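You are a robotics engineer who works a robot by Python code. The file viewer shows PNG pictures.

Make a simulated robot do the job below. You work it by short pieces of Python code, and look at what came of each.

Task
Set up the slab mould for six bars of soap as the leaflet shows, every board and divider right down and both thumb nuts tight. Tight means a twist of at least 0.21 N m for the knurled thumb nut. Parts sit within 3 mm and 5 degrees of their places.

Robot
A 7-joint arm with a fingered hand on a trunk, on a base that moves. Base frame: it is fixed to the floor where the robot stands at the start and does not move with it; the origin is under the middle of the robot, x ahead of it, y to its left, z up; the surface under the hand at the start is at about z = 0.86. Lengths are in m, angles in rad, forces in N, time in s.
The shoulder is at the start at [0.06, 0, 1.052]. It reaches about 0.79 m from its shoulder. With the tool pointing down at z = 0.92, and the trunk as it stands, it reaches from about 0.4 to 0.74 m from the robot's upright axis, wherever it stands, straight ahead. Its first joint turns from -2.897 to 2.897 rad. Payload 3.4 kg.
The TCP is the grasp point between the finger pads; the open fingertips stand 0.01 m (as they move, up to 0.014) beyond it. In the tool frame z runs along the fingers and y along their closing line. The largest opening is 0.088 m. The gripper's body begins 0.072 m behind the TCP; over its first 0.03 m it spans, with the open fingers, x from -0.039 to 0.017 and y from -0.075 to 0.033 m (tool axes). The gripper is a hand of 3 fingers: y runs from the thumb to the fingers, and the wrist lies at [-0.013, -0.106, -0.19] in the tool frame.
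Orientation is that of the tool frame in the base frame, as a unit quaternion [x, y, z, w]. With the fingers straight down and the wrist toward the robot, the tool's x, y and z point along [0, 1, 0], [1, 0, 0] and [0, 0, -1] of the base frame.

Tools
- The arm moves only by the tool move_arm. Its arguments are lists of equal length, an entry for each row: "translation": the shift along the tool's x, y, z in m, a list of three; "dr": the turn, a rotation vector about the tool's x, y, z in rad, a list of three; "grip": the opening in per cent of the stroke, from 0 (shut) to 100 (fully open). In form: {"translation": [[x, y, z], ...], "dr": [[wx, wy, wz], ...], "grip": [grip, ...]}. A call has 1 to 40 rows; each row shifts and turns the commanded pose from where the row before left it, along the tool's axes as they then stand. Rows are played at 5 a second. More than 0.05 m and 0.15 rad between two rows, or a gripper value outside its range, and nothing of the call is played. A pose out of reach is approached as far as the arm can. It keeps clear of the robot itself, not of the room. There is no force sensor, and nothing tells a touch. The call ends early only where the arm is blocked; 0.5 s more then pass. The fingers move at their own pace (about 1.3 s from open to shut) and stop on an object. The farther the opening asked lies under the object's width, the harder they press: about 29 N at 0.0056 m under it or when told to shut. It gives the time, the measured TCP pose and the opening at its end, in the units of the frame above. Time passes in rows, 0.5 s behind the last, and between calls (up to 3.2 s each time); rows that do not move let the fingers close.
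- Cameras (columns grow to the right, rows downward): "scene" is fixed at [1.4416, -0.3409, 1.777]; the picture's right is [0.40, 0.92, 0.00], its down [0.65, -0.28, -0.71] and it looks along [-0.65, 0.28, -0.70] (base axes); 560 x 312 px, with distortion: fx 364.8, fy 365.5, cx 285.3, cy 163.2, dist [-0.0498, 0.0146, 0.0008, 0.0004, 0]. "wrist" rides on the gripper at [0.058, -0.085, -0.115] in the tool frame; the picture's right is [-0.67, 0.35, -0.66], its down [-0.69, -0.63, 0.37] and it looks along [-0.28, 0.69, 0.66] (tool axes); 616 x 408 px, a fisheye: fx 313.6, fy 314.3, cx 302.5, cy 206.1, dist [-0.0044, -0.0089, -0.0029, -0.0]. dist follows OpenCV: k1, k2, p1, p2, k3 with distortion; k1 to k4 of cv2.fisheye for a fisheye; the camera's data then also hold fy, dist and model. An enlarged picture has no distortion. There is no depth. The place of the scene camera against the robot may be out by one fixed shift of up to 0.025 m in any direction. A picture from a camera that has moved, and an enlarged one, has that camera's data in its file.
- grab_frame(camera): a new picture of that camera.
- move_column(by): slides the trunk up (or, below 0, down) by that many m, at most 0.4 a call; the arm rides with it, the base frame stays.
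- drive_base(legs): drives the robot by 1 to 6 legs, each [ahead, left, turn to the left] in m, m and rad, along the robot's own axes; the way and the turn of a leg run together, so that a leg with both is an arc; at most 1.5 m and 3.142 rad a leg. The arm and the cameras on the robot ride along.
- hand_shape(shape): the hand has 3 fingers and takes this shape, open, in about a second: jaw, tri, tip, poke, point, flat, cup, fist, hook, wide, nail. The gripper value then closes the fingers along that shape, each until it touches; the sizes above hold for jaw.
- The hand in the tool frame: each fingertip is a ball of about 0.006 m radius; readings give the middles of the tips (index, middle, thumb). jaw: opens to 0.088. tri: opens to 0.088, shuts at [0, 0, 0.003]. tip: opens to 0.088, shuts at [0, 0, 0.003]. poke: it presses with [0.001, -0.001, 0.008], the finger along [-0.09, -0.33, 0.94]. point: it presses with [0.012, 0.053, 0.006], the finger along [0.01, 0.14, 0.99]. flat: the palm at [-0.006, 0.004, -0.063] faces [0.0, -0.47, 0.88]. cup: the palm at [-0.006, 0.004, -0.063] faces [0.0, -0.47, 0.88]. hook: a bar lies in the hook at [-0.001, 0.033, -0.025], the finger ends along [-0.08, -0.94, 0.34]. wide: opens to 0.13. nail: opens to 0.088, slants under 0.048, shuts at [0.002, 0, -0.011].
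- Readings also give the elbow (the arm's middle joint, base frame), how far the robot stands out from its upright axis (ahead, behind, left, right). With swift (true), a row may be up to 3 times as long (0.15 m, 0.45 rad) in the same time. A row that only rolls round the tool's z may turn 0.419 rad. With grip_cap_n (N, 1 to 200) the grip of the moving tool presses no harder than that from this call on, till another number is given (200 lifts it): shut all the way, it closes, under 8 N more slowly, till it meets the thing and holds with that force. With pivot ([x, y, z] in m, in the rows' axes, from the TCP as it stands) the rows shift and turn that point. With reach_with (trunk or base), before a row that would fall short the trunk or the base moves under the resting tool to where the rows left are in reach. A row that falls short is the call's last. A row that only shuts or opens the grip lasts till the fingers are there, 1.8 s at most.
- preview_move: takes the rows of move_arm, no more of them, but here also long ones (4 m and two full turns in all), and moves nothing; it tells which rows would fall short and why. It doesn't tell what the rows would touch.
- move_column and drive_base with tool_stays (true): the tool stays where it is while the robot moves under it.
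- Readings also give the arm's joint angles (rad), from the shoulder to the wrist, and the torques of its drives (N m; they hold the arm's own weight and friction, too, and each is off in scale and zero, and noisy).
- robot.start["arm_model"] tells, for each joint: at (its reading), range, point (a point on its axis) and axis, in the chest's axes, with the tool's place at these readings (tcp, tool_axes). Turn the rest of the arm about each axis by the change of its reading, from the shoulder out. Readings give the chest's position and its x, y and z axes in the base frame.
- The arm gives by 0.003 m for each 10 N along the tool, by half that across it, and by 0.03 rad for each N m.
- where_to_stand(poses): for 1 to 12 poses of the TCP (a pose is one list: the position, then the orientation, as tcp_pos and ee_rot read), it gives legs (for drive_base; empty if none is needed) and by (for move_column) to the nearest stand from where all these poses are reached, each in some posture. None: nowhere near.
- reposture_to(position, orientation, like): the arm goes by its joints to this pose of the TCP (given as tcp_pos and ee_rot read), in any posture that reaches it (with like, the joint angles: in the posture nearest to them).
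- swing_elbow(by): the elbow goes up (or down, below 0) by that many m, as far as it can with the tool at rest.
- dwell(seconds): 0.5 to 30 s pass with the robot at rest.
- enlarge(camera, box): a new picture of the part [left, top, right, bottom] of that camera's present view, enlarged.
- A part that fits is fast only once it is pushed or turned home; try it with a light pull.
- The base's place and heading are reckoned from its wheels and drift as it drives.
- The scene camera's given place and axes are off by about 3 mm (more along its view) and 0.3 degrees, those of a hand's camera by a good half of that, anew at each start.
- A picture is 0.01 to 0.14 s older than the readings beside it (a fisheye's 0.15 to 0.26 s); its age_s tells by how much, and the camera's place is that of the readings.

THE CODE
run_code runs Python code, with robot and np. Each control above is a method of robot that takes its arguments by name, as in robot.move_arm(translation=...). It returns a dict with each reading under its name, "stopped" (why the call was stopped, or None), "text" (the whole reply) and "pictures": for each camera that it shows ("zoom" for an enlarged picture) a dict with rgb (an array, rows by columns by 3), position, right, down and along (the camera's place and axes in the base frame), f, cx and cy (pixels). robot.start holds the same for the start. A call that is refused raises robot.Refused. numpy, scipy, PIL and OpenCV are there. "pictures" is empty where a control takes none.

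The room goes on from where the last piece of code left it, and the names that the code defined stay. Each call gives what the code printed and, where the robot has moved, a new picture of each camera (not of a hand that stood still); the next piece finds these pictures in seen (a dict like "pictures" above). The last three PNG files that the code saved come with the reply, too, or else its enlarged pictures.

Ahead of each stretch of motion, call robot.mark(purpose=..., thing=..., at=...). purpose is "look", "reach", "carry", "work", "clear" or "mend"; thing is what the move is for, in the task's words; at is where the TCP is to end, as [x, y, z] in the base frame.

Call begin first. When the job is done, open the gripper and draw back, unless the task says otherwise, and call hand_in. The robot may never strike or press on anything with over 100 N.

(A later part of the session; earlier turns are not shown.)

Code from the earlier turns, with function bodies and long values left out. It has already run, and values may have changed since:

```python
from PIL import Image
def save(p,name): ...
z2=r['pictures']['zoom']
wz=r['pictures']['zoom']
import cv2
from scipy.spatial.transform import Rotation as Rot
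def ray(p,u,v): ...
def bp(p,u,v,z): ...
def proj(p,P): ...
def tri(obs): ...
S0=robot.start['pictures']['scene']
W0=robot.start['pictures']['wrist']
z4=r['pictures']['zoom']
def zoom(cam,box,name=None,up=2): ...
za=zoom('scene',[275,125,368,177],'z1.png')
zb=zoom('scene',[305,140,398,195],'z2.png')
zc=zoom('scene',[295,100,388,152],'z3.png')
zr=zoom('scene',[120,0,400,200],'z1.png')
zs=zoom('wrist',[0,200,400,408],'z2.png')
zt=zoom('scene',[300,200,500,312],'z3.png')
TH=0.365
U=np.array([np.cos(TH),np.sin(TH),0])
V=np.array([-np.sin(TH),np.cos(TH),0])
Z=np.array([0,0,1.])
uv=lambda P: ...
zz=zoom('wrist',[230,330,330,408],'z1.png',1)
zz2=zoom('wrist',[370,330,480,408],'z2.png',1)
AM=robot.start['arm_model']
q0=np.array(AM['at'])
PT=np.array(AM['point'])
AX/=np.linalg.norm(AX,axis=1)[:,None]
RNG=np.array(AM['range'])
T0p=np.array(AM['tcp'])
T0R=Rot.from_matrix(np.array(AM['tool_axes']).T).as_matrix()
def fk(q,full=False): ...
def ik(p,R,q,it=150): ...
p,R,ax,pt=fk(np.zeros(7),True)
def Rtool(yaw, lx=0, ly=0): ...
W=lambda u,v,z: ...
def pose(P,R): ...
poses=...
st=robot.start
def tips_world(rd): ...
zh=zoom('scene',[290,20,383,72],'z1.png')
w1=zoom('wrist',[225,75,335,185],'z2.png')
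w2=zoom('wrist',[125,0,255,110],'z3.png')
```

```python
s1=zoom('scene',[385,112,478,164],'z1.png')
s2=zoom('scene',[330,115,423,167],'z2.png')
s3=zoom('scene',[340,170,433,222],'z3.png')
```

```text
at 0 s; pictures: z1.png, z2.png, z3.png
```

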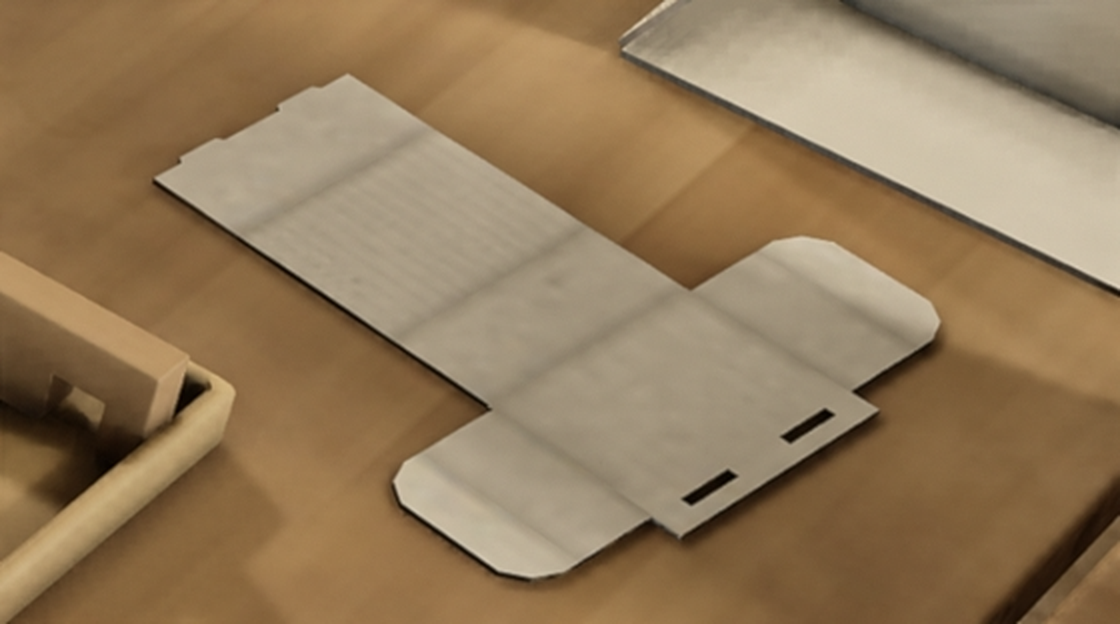

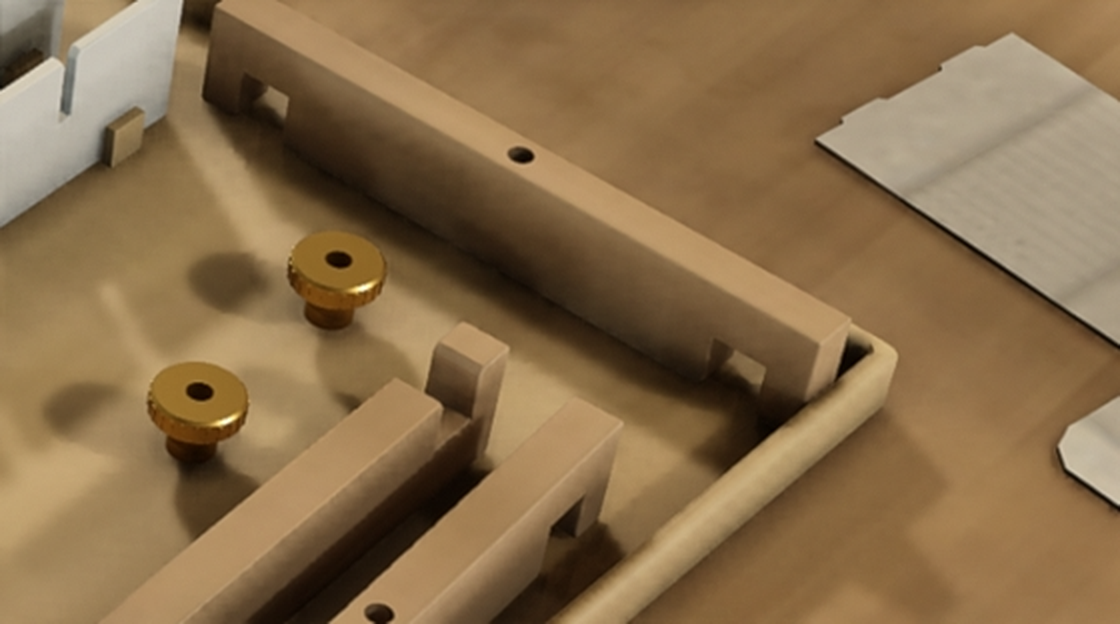

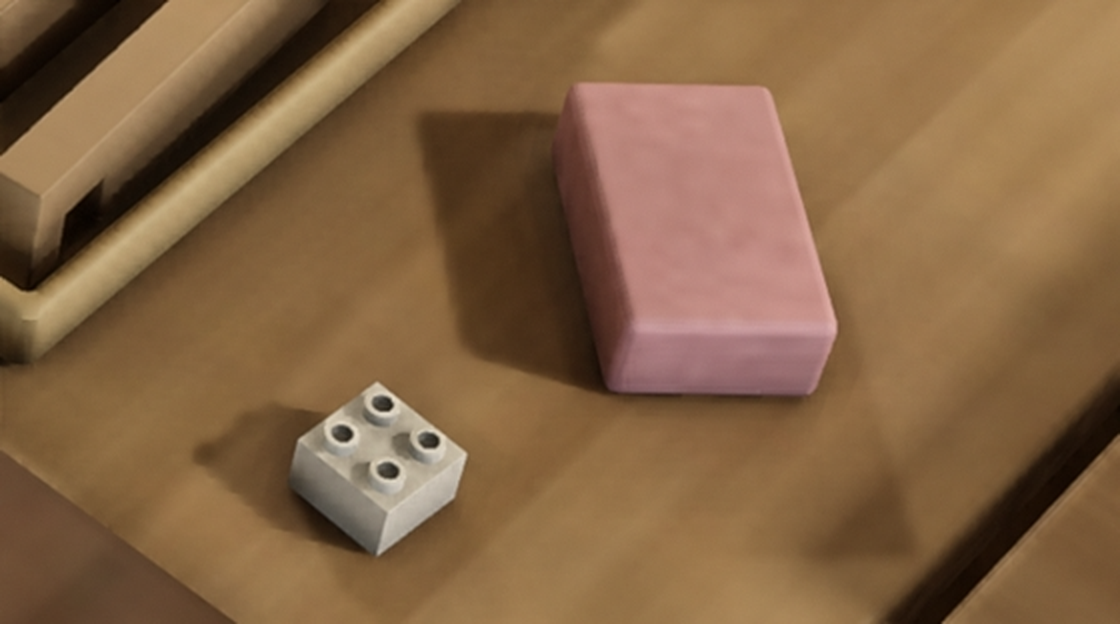

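```python
from scipy.optimize import least_squares
def o(p,x,y,up=2): return (p,(x+0.5)/up-0.5,(y+0.5)/up-0.5)
pairs=[(o(s1,348,73),o(w2,246,723)),(o(s1,153,179),o(w2,683,1057)),(o(s1,692,290),o(w2,581,485)),(o(s1,879,409),o(w2,714,390)),(o(s1,680,536),o(w2,1022,681)),(o(s1,491,409),o(w2,927,786)),
(o(s2,521,155),o(w1,354,715)),(o(s2,338,259),o(w1,619,1076)),(o(s2,850,319),o(w1,432,187)),(o(s2,820,343),o(w1,514,247)),(o(s2,623,422),o(w1,827,574)),(o(s2,575,397),o(w1,826,641)),(o(s2,509,346),o(w1,824,732)),(o(s2,464,322),o(w1,819,804)),(o(zb,674,297),(wz,391,198))]
tipo=[o(zh,586,400),o(zh,546,410),o(zh,427,268)]
def adj(p,x):
    q=dict(p);Rr=Rot.from_rotvec(x[3:6]).as_matrix()
    q['position']=np.array(p['position'])+x[:3]
    for k in ('right','down','along'): q[k]=Rr@np.array(p[k])
    return q
def res(x):
    r=[]
    for a,b in pairs:
        pa=adj(a[0],x[:6]);pb=adj(b[0],x[6:])
        da=ray(pa,*a[1:]);db=ray(pb,*b[1:]);n=np.cross(da,db);n/=np.linalg.norm(n)
        r.append((pa['position']-pb['position'])@n/0.0005)
    for t,P in zip(tipo,tips_world(st)):
        r+=list((proj(adj(t[0],x[:6]),P)[0]-t[1:])/2)
    r+=list(x[:3]/0.015)+list(x[3:6]/0.004)+list(x[6:9]/0.0015)+list(x[9:]/0.0025)
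    return np.array(r)
sol=least_squares(res,np.zeros(12));xs=sol.x;print(xs,sol.fun)
for a,b in pairs: print(uv(tri([(adj(a[0],xs[:6]),*a[1:]),(adj(b[0],xs[6:]),*b[1:])])[0]))
```

```text
[-0.0052 -0.0059  0.0094  0.      0.0003  0.0029 -0.0004 -0.0009 -0.0003 -0.0001  0.0007 -0.0013] [-0.2456  1.0668 -1.4242  0.7964 -0.895   0.772  -0.6429 -0.1032  0.7972  0.449  -0.3599 -0.0507 -0.1277 -0.2524  0.4167 -0.8388 -0.3735  0.1828  0.8569
  0.0532 -0.4223 -0.3467 -0.3947  0.6249  0.0097  0.0633  0.729  -0.2582 -0.6004 -0.2133 -0.0592  0.2846 -0.5115]
[0.7306 0.3772 0.8654]
[0.7161 0.2793 0.865 ]
[0.8722 0.3575 0.8643]
[0.9437 0.3465 0.8651]
[0.9286 0.247  0.8645]
[0.857  0.2577 0.8648]
[0.6794 0.1518 0.909 ]
[0.66   0.0867 0.8925]
[0.7962 0.1603 0.9084]
[0.7962 0.1438 0.9088]
[0.7751 0.0715 0.9086]
[0.7589 0.0701 0.909 ]
[0.7335 0.0706 0.9129]
[0.7175 0.0697 0.9129]
[ 0.7743 -0.0454  0.9092]
at 0 s; pictures: none, as the robot has not moved
```

```python
SC=lambda p: adj(p,xs[:6])
b1=zoom('scene',[245,205,338,257],'z1.png');b2=zoom('scene',[282,183,375,235],'z2.png');b3=zoom('scene',[268,240,361,292],'z3.png')
print('base', [uv(bp(SC(z2),*q,0.881)) for q in [(117,132),(277,12),(431,124),(271,277),(213,181),(331,84)]])
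print('edge',[uv(bp(SC(S0),*q,0.863)) for q in [(0,301),(85,249),(250,150),(330,100),(413,48)]])
print('edge zr',[uv(bp(SC(zr),*q,0.863)) for q in [(250,239),(285,221),(450,117),(515,78)]])
print('chest',[bp(SC(zr),*q,z) for q in [(225,162),(317,137)] for z in (0.88,0.9)])
for u in (0.80,0.84,0.86,0.88,0.9):
    print(u,robot.where_to_stand(poses=[pose(W(u,-0.35,0.905),Rtool(TH))])['text'])
```

```text
base [array([ 0.6897, -0.4826,  0.881 ]), array([ 0.6911, -0.2154,  0.881 ]), array([ 0.9347, -0.2142,  0.881 ]), array([ 0.9347, -0.4835,  0.881 ]), array([ 0.8131, -0.4482,  0.881 ]), array([ 0.8159, -0.2534,  0.881 ])]
edge [array([ 0.3935, -1.0964,  0.863 ]), array([ 0.396 , -0.8617,  0.863 ]), array([ 0.4086, -0.2351,  0.863 ]), array([0.4057, 0.2229, 0.863 ]), array([0.399 , 0.9093, 0.863 ])]
edge zr [array([ 0.394 , -0.2726,  0.863 ]), array([ 0.4037, -0.1684,  0.863 ]), array([0.395, 0.526, 0.863]), array([0.398 , 0.8925, 0.863 ])]
chest [array([ 0.1597, -0.0846,  0.88  ]), array([ 0.1878, -0.0904,  0.9   ]), array([0.1454, 0.1974, 0.88  ]), array([0.1739, 0.1854, 0.9   ])]
0.8 legs: [[0.225, -0.15, 0.0], [0.0, 0.0, 0.262]]
by: 0.0
0.84 legs: [[0.225, -0.15, 0.0], [0.0, 0.0, 0.262]]
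by: 0.0
0.86 legs: None
by: None
0.88 legs: None
by: None
0.9 legs: None
by: None
at 0 s; pictures: scene, wrist, z1.png, z2.png, z3.png
```

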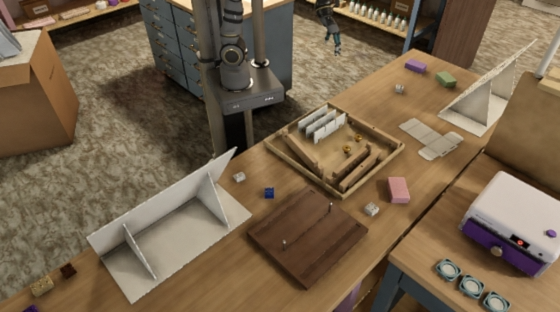

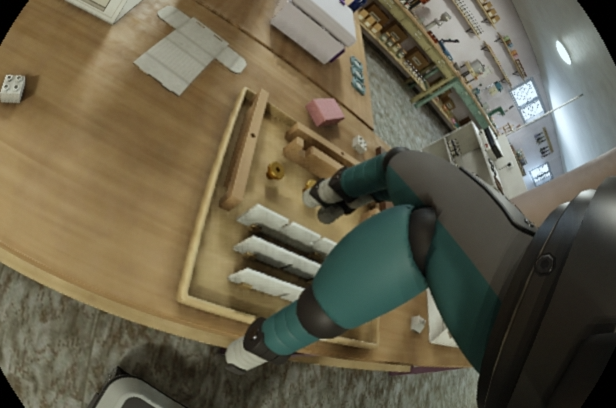

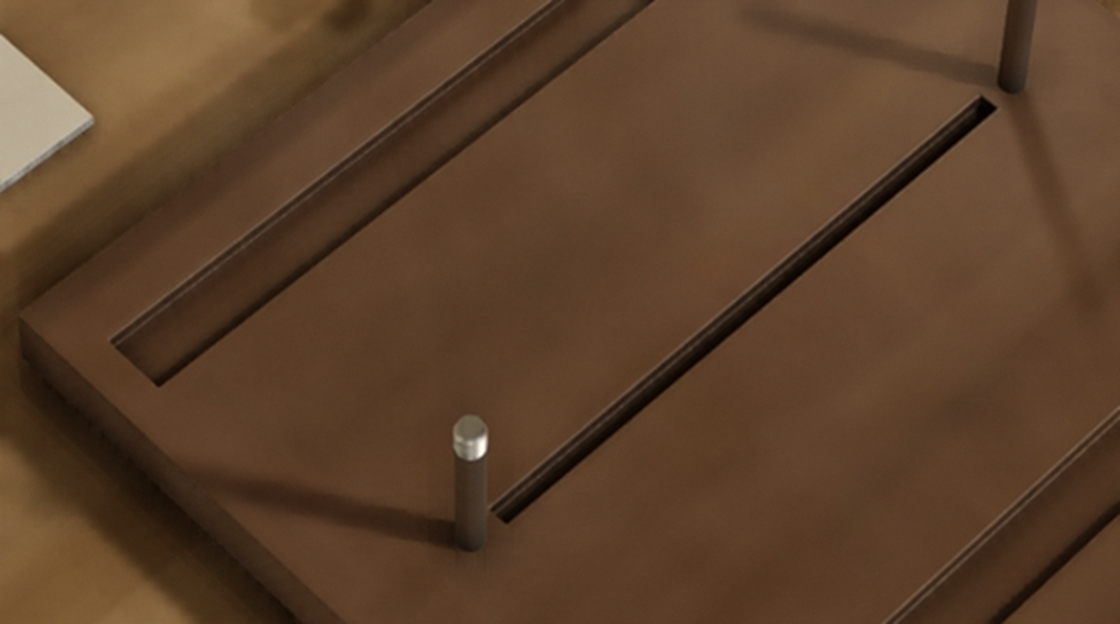

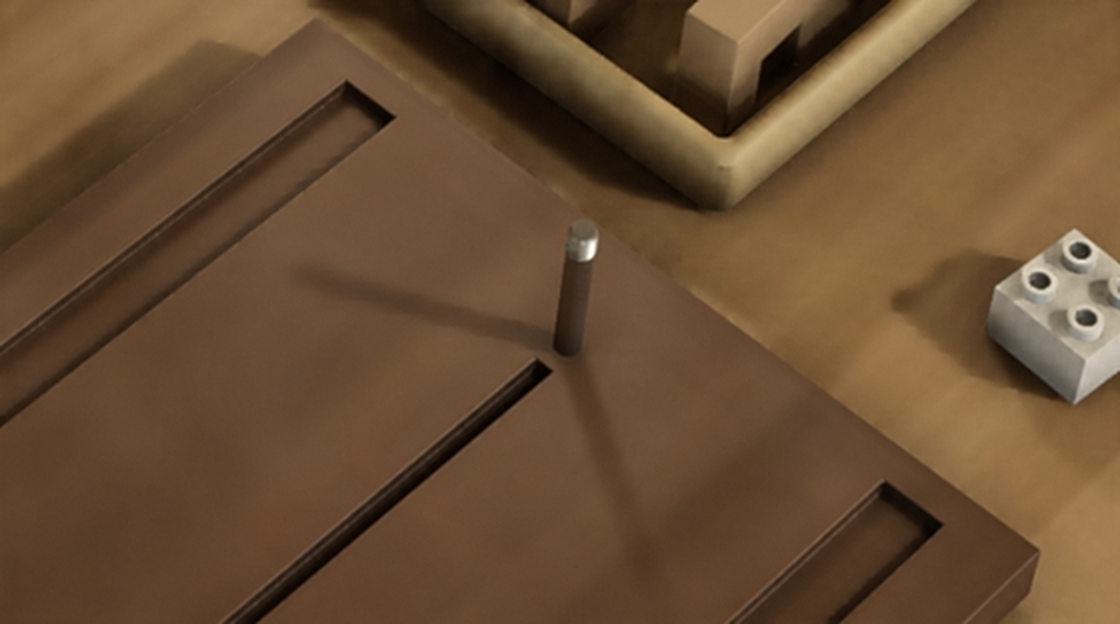

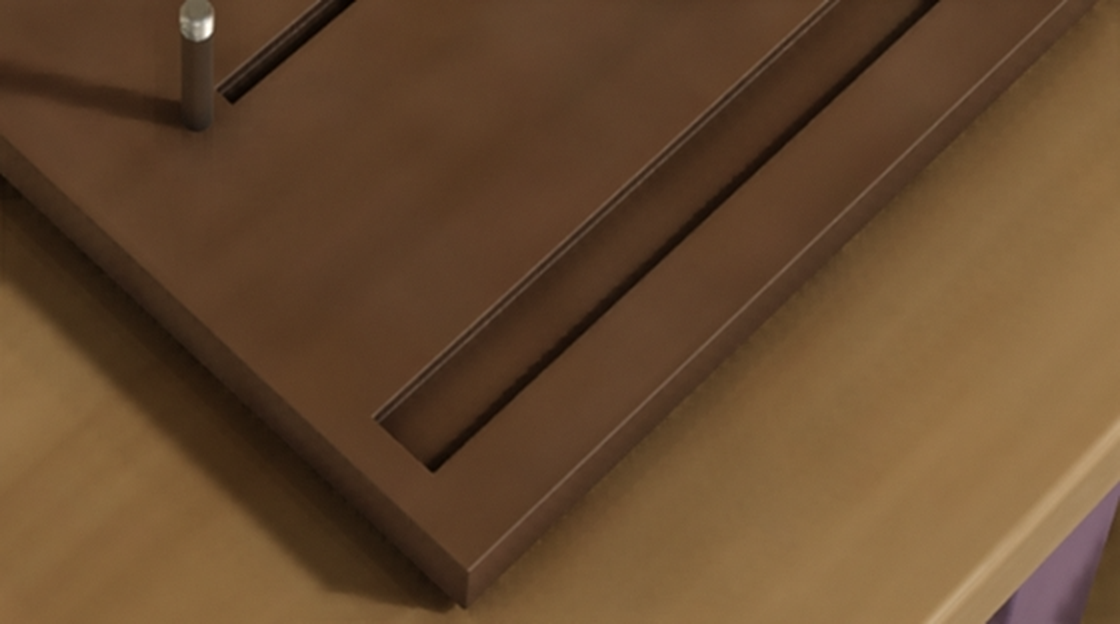

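```python
z4c=SC(z4)
bl=uv(bp(z4c,163,218,0.865));br=uv(bp(z4c,363,91,0.865));print(bl,br)
for z in (0.98,1.02,1.05,1.08): print(z,uv(bp(z4c,139,182,z)),uv(bp(z4c,397,30,z)))
print(uv(bp(adj(zz2,xs[6:]),268,133,0.865)))
def Rof(rd): return Rot.from_quat(rd['ee_rot']).as_matrix()
R0=Rof(st);P0=np.array(st['tcp_pos'])
CAMP=R0.T@(W0['position']-P0);CAMR=R0.T@np.stack([W0['right'],W0['down'],W0['along']],1)
print(CAMP,CAMR)
def wcam(P,R):
    c=dict(W0);c['position']=P+R@CAMP;M=R@CAMR;c['right'],c['down'],c['along']=M.T;return c
MASK=np.zeros((408,616),np.uint8)
cv2.fillPoly(MASK,[np.array([(225,355),(240,335),(262,318),(300,298),(322,262),(345,236),(330,222),(316,215),(303,197),(315,182),(345,168),(385,152),(410,149),(460,170),(510,215),(545,222),(565,200),(616,175),(616,408),(478,408),(478,375),(455,345),(425,280),(395,305),(340,332),(315,338),(280,358),(245,372)])],1)
def vis(c,pts):
    px=proj(c,pts);ok=[]
    for x,y in px:
        ok.append(0<=x<616 and 0<=y<408 and not MASK[int(y),int(x)] and np.hypot(x-302,y-206)<325)
    return np.array(ok),px
```

```text
[ 0.4587 -0.8413  0.865 ] [ 0.4603 -0.4258  0.865 ]
0.98 [ 0.4667 -0.8402  0.98  ] [ 0.4712 -0.3331  0.98  ]
1.02 [ 0.504 -0.84   1.02 ] [ 0.5083 -0.3581  1.02  ]
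1.05 [ 0.5319 -0.8399  1.05  ] [ 0.5361 -0.3768  1.05  ]
1.08 [ 0.5599 -0.8398  1.08  ] [ 0.5638 -0.3955  1.08  ]
[ 0.4578 -0.4372  0.865 ]
[ 0.0591 -0.0835 -0.1154] [[-0.6699 -0.6858 -0.2846]
 [ 0.35   -0.6296  0.6936]
 [-0.6549  0.365   0.6619]]
at 0 s; pictures: none, as the robot has not moved
```

```python
from scipy.spatial.transform import Slerp
from scipy.ndimage import gaussian_filter1d
class St: pass
G=St();G.P=P0.copy();G.R=R0.copy();G.g=100.;G.rd=st;G.log=[]
def plan(wps,vmax=0.04,wmax=0.12,blend=0.012,P=None,R=None,g=None,nmin=2,ramp=2.0):
    # wps: list of (P,R,grip[,speed factor]); returns list of poses per row
    P=G.P if P is None else P;R=G.R if R is None else R;g=G.g if g is None else g
    Ps=[np.array(P)];Rs=[R];gs=[g];ts=[0.]
    for w in wps:
        p=np.array(w[0],float) if w[0] is not None else Ps[-1];r=w[1] if w[1] is not None else Rs[-1];gg=w[2] if w[2] is not None else gs[-1]
        f=w[3] if len(w)>3 else 1.
        d=max(np.linalg.norm(p-Ps[-1])/(vmax*f),Rot.from_matrix(Rs[-1].T@r).magnitude()/(wmax*f),1e-3)
        Ps.append(p);Rs.append(r);gs.append(gg);ts.append(ts[-1]+d)
    ts=np.array(ts);T=ts[-1]
    sg=ramp/3.;pad=2.2*sg;n=max(nmin,int(np.ceil(T+2*pad*0.75)))
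    tt=np.arange(-4*sg-1,T+4*sg+1,0.02);tc=np.clip(tt,0,T)
    PP=np.stack([np.interp(tc,ts,np.array(Ps)[:,i]) for i in range(3)],1)
    Q=Slerp(ts,Rot.from_matrix(np.array(Rs)))(tc).as_quat()
    for i in range(1,len(Q)):
        if Q[i]@Q[i-1]<0:Q[i]=-Q[i]
    PP=gaussian_filter1d(PP,sg/0.02,axis=0,mode='nearest');Q=gaussian_filter1d(Q,sg/0.02,axis=0,mode='nearest')
    out=[]
    for t in np.linspace(-pad*0.75,T+pad*0.75,n+1)[1:]:
        i=int(np.argmin(abs(tt-t)));out.append([PP[i],Rot.from_quat(Q[i]).as_matrix(),float(np.interp(t,ts,gs))])
    out[-1]=[Ps[-1],Rs[-1],gs[-1]]
    return out
def rows(pl,P=None,R=None):
    P=G.P if P is None else P;R=G.R if R is None else R
    t=[];d=[];g=[]
    for p,r,gg in pl:
        t.append([float(a) for a in R.T@(p-P)]);d.append([float(a) for a in Rot.from_matrix(R.T@r).as_rotvec()]);g.append(float(np.clip(gg,0,100)));P=p;R=r
    return dict(translation=t,dr=d,grip=g)
def report(rd):
    P=np.array(rd['tcp_pos']);R=Rof(rd)
    print('t',rd['time'],'stopped',rd['stopped'],'uvz',uv(P),'err mm(uvz)',uv(P-G.P)*1000,'rot err',uv(Rot.from_matrix(R@G.R.T).as_rotvec()),'gap',rd['finger_gap'])
    print('  q',rd['joint angles'],'tau',rd['joint torques'],'elbow',uv(np.array(rd['elbow'])),'chest z',rd['chest position'][2])
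def run(pl,quiet=False,**kw):
    for i in range(0,len(pl),40):
        part=pl[i:i+40]
        rd=robot.move_arm(**rows(part),**kw)
        G.P,G.R,G.g=np.array(part[-1][0]),part[-1][1],part[-1][2];G.rd=rd;G.log.append(rd)
        if not quiet or rd['stopped']: report(rd)
        if rd['stopped']:
            print(rd['text']);break
    return rd
def preview(pl):
    for i in range(0,len(pl),40):
        if i==0: print(robot.preview_move(**rows(pl[:40]))['text'])
def sync(rd):
    G.P=np.array(rd['tcp_pos']);G.R=Rof(rd);G.rd=rd
LF=np.array([W(0.46,-0.84,0.865),W(0.46,-0.43,0.865),W(0.615,-0.84,1.135),W(0.615,-0.43,1.135),W(0.54,-0.63,1.0)])
for yaw in (-0.9,-1.0,-1.1):
  for P in (np.array([0.40,0.0,1.17]),np.array([0.36,0.0,1.17])):
    c=wcam(P,Rtool(yaw));ok,px=vis(c,LF);print(yaw,P,ok,px.round().tolist())
    q,e=ik(P-np.array([0,0,1.112]),Rtool(yaw),q0);print(q,e)
preview(plan([(np.array([0.38,0.0,1.1136]),Rtool(-1.05),100)]))
```

```text
-0.9 [0.4  0.   1.17] [ True  True  True  True  True] [[345.0, 133.0], [248.0, 181.0], [388.0, 32.0], [299.0, 8.0], [329.0, 90.0]]
[-0.8296 -0.313  -0.4453  1.996  -0.7838  1.3098  1.4561] 6.058310621448675e-07
-0.9 [0.36 0.   1.17] [ True  True  True False  True] [[340.0, 121.0], [243.0, 162.0], [382.0, 21.0], [291.0, -8.0], [322.0, 75.0]]
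[-0.841  -0.4686 -0.3729  2.1185 -0.8163  1.3975  1.5165] 2.388696608501382e-06
-1.0 [0.4  0.   1.17] [ True  True  True False  True] [[330.0, 114.0], [236.0, 170.0], [369.0, 10.0], [278.0, -7.0], [312.0, 72.0]]
[-0.824  -0.2692 -0.4396  1.9629 -0.7694  1.3603  1.5356] 6.237317222308051e-07
-1.0 [0.36 0.   1.17] [ True  True False False  True] [[324.0, 102.0], [229.0, 151.0], [361.0, -0.0], [269.0, -23.0], [304.0, 58.0]]
[-0.8439 -0.4249 -0.3739  2.0884 -0.8041  1.4455  1.6004] 1.4680740192990542e-06
-1.1 [0.4  0.   1.17] [ True  True False False  True] [[314.0, 95.0], [224.0, 160.0], [348.0, -11.0], [256.0, -21.0], [293.0, 55.0]]
[-0.818  -0.2247 -0.4369  1.9272 -0.7507  1.4105  1.6106] 6.45261886687009e-07
-1.1 [0.36 0.   1.17] [ True  True False False  True] [[307.0, 84.0], [215.0, 141.0], [340.0, -20.0], [245.0, -36.0], [285.0, 41.0]]
[-0.8504 -0.3812 -0.3812  2.0561 -0.7886  1.4935  1.681 ] 6.867442996031753e-07
every row is in reach
fingertips at the last pose, as now bent (base frame): [[0.41, -0.041, 1.112], [0.398, -0.049, 1.111], [0.356, 0.042, 1.113]]
at 0 s; pictures: scene, wrist
```

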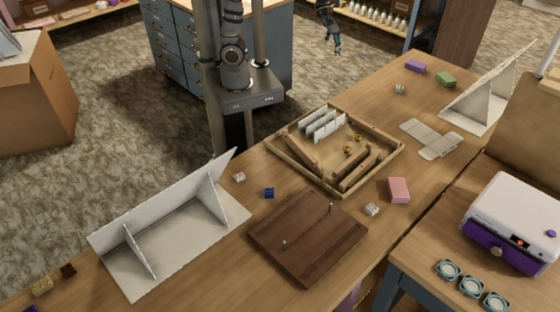

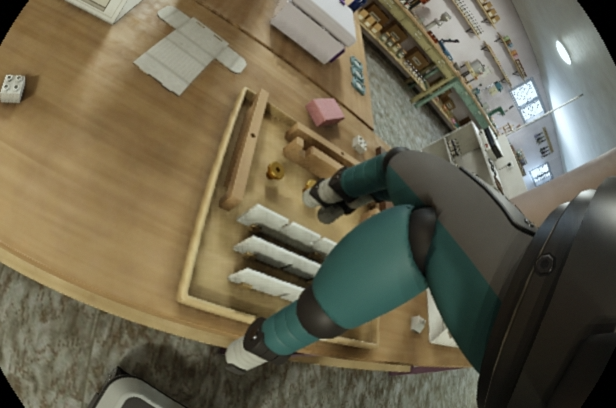

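```python
robot.mark(purpose='look',thing='leaflet',at=[0.40,-0.02,1.17])
rd=robot.move_column(by=0.055);print(rd['text']);sync(rd)
rd=run(plan([(np.array([0.40,-0.02,1.17]),Rtool(-0.88),100)]))
print(rd['pictures'].keys())
```

```text
time: 1.3
tcp_pos: [0.2987, 0.3342, 1.1669]
ee_rot: [0.707, 0.707, 0.0, 0.002]
finger_gap: 0.0878
shape: jaw
fingertips: [[0.0052, 0.0487, 0.0015], [-0.0086, 0.0502, 0.0031], [0.0007, -0.0503, 0.0004]]
joint angles: [-1.176, 0.007, 0.0, 1.698, -0.632, 1.229, 1.33]
joint torques: [-0.39, -6.56, 0.18, -5.3, -0.48, -0.09, 0.02]
elbow: [0.073, 0.0306, 1.3655]
trunk travel left (down, up): [-0.58, 0.01]
robot x, y, heading: [-0.0037, -0.0012, 0.003]
stands out: [0.363, 0.245, 0.413, 0.236]
chest position: [0.0002, 0.0008, 1.1041]
chest axes: [[1.0, 0.0, 0.0007], [0.0, 1.0, -0.001], [-0.0007, 0.001, 1.0]]
t 4.7 stopped None uvz [ 0.369  -0.1613  1.1711] err mm(uvz) [2.5054 0.1131 1.1   ] rot err [ 0.0039 -0.0041  0.0008] gap 0.0878
  q [-0.723, -0.328, -0.419, 1.988, -0.763, 1.264, 1.354] tau [-0.45, -2.29, 0.94, -5.0, -0.54, -0.15, 0.03] elbow [ 0.0097 -0.0516  1.3639] chest z 1.1075
dict_keys([])
at 5 s; pictures: scene, wrist
```

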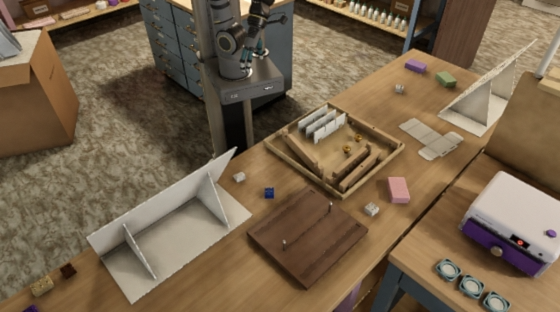

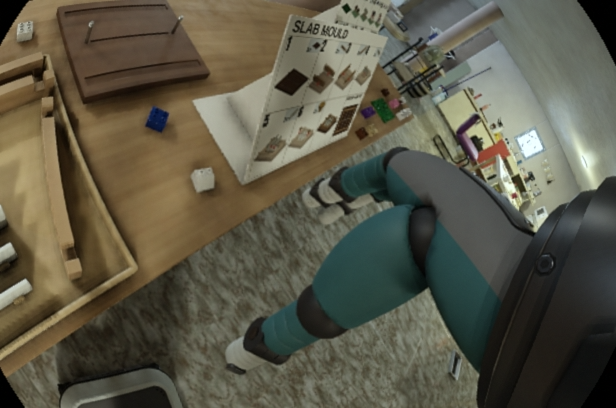

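```python
W1=seen['wrist'];S1=seen['scene'];rd1=G.rd
print({k:v for k,v in W1.items() if k!='rgb'})
l0=zoom('wrist',[230,5,410,185],'z1.png')
l1=zoom('wrist',[262,10,364,112],'z2.png')
l2=zoom('wrist',[240,85,342,187],'z3.png')
l3=zoom('wrist',[300,20,402,122]);l4=zoom('wrist',[290,65,392,167])
```

```text
{'position': array([0.3924, 0.0837, 1.2879]), 'right': array([-0.2957, -0.6975,  0.6527]), 'down': array([-0.9284,  0.0488, -0.3685]), 'along': array([ 0.2252, -0.715 , -0.662 ]), 'f': 313.6, 'cx': 302.5, 'cy': 206.1, 'fy': 314.3, 'dist': array([-0.0044, -0.0089, -0.0029, -0.    ]), 'model': 'fisheye', 'age_s': 0.235}
at 5 s; pictures: z1.png, z2.png, z3.png
```

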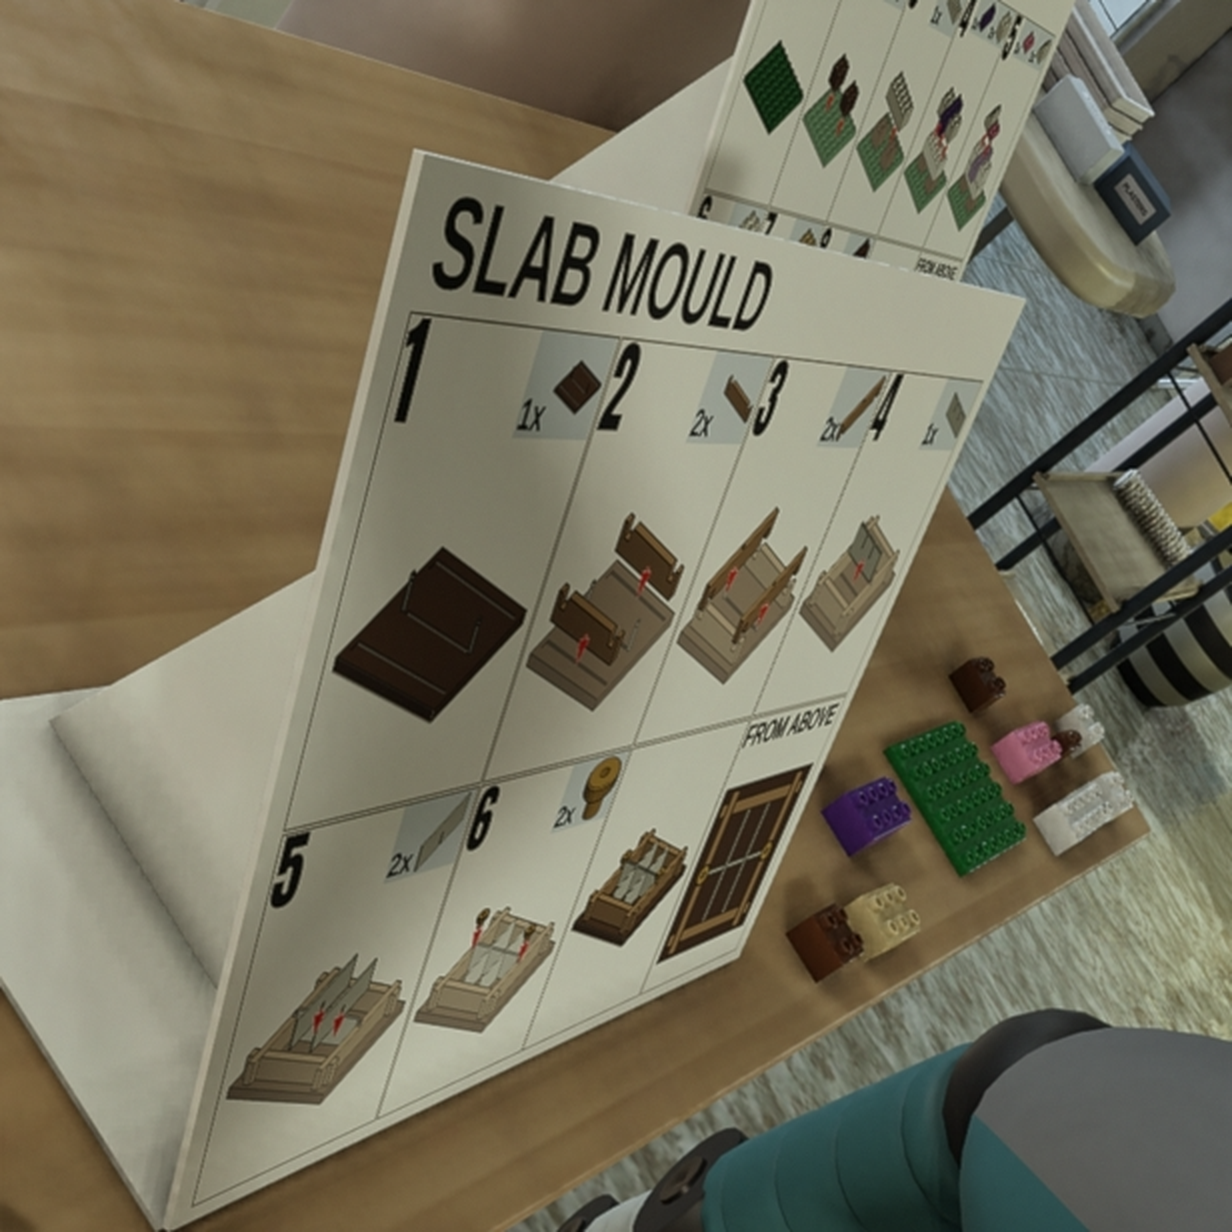

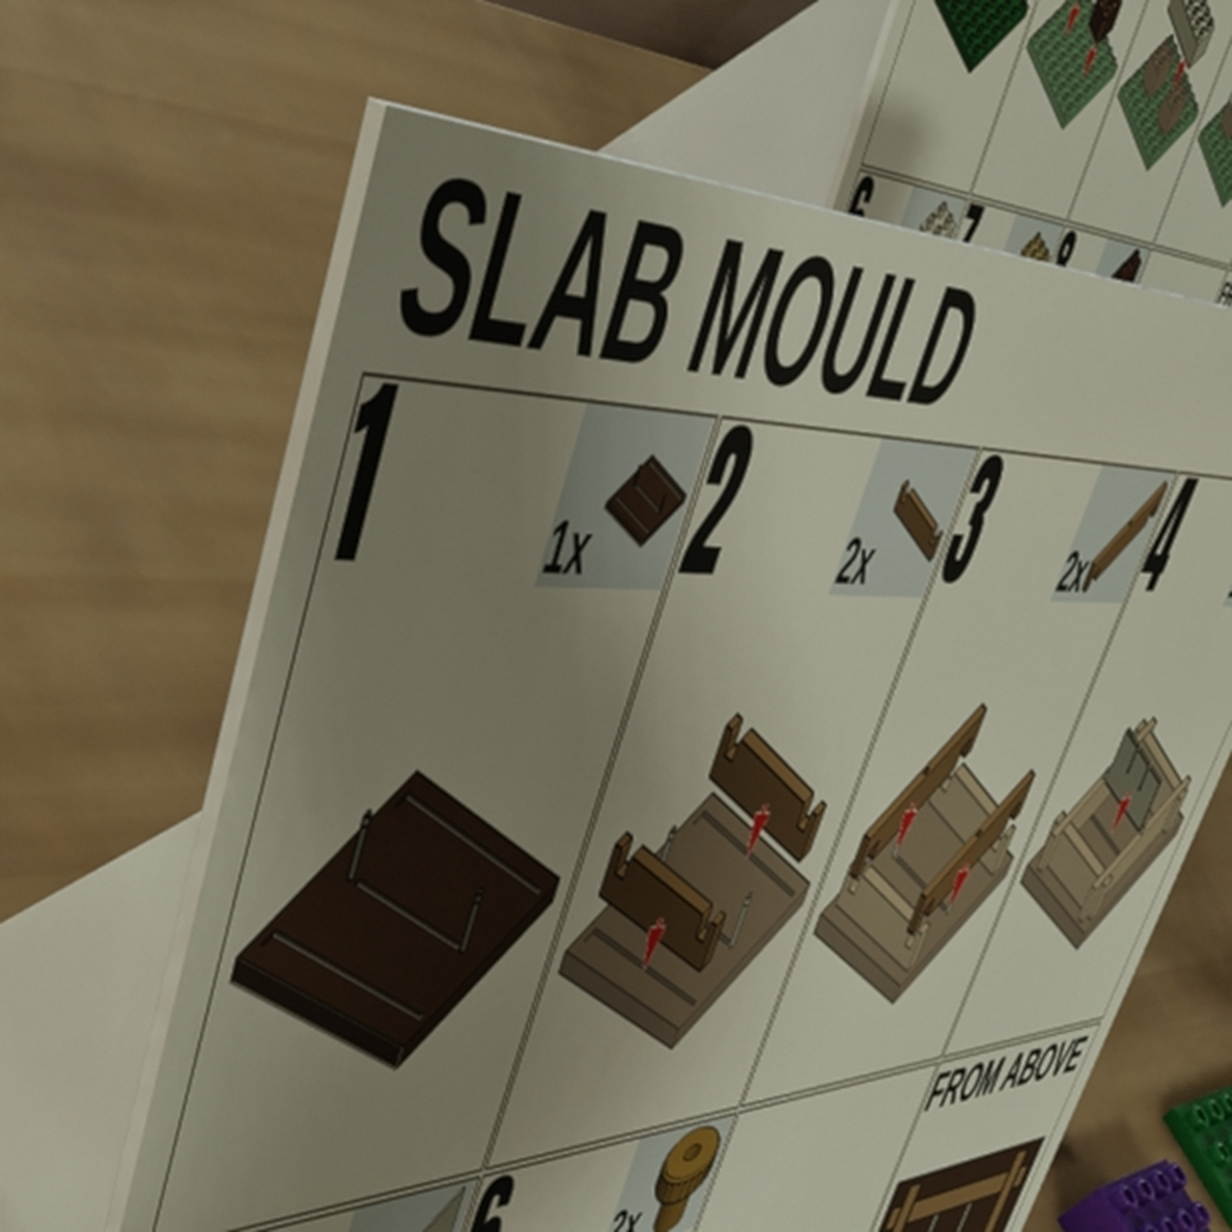

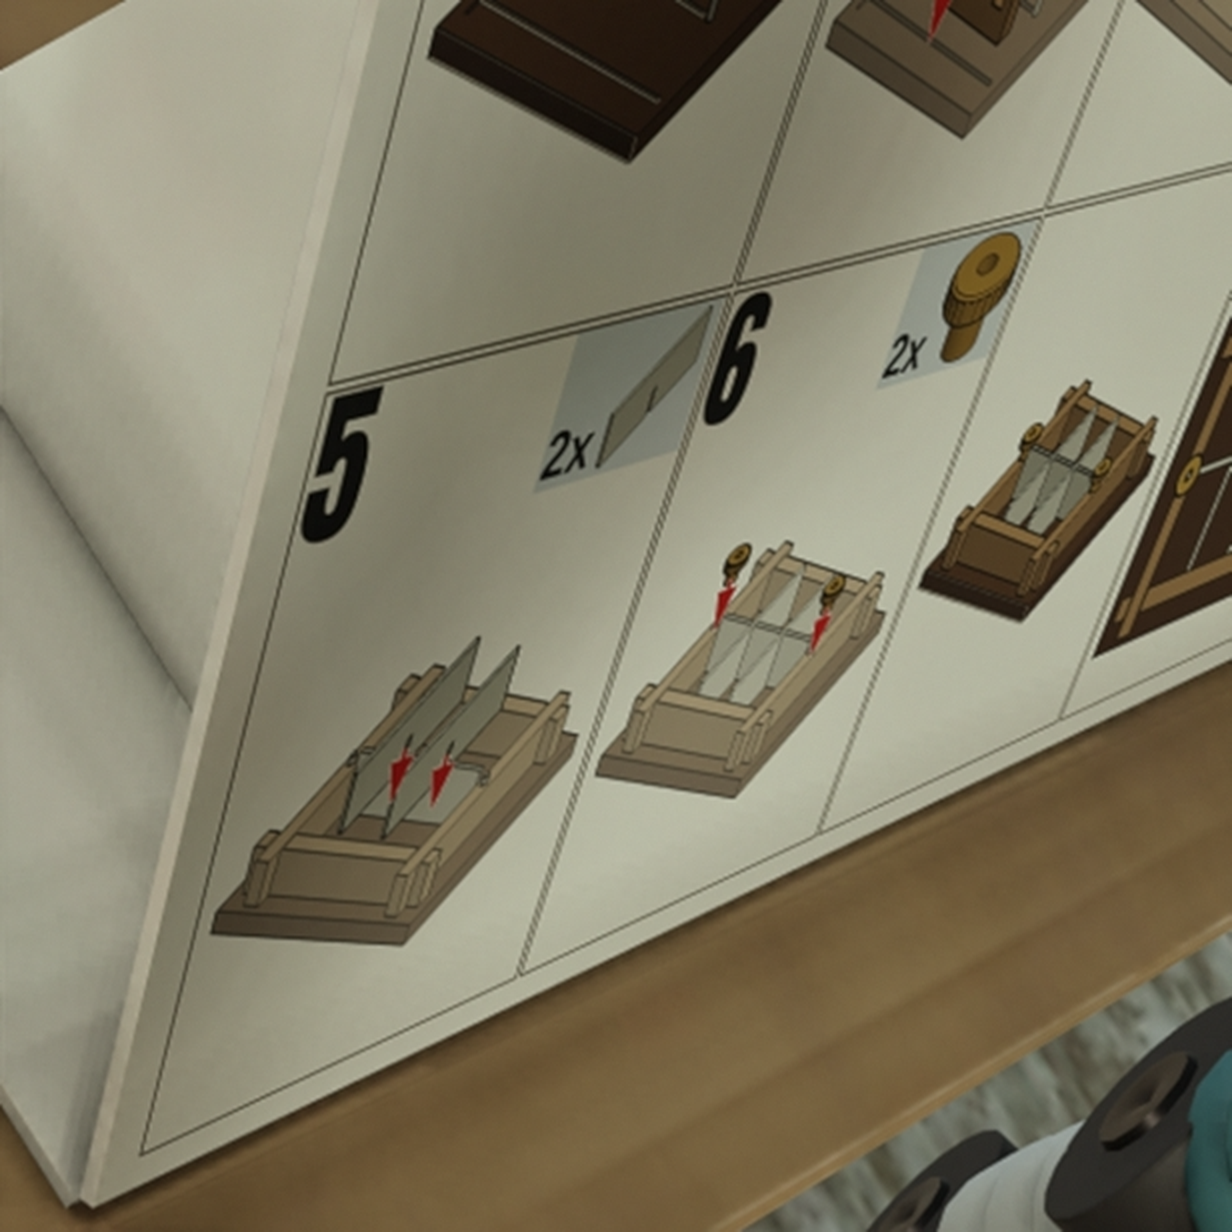

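```python
tl,r1=tri([o(l0,416,149),(z4c,397,30)]);tr,r2=tri([o(l0,1026,298),(z4c,139,182)]);print(uv(tl),r1,uv(tr),r2)
blw=bp(*o(l0,172,1228),0.866);brw=bp(*o(l0,738,957),0.866);print(uv(blw),uv(brw))
Wd,Hd=1400,1000
a,b=np.meshgrid(np.linspace(0,1,Wd),np.linspace(0,1,Hd))
pts=(tl*(1-a[...,None])+tr*a[...,None])*(1-b[...,None])+(blw*(1-a[...,None])+brw*a[...,None])*b[...,None]
out=np.zeros((Hd,Wd,3),np.uint8)
for p in (l0,l1,l2,l3,l4):
    px=proj(p,pts.reshape(-1,3)).reshape(Hd,Wd,2).astype(np.float32)
    m=(px>2).all(2)&(px<613).all(2);im=cv2.remap(p['rgb'],px[...,0],px[...,1],cv2.INTER_CUBIC);out[m]=im[m]
Image.fromarray(out).save('z1.png')
wb1=zoom('wrist',[50,0,220,110],'z2.png')
wb2=zoom('wrist',[0,40,150,290],'z3.png')
wb3=zoom('wrist',[55,0,157,102]);wb4=zoom('wrist',[120,0,222,102])
```

```text
[ 0.6083 -0.4259  1.1284] [0.0003409764669778992, 0.00034097646697801826] [ 0.6078 -0.8395  1.1314] [4.18876209795197e-05, 4.1887620979714685e-05]
[ 0.4592 -0.436   0.866 ] [ 0.4606 -0.8583  0.866 ]
at 5 s; pictures: z1.png, z2.png, z3.png
```

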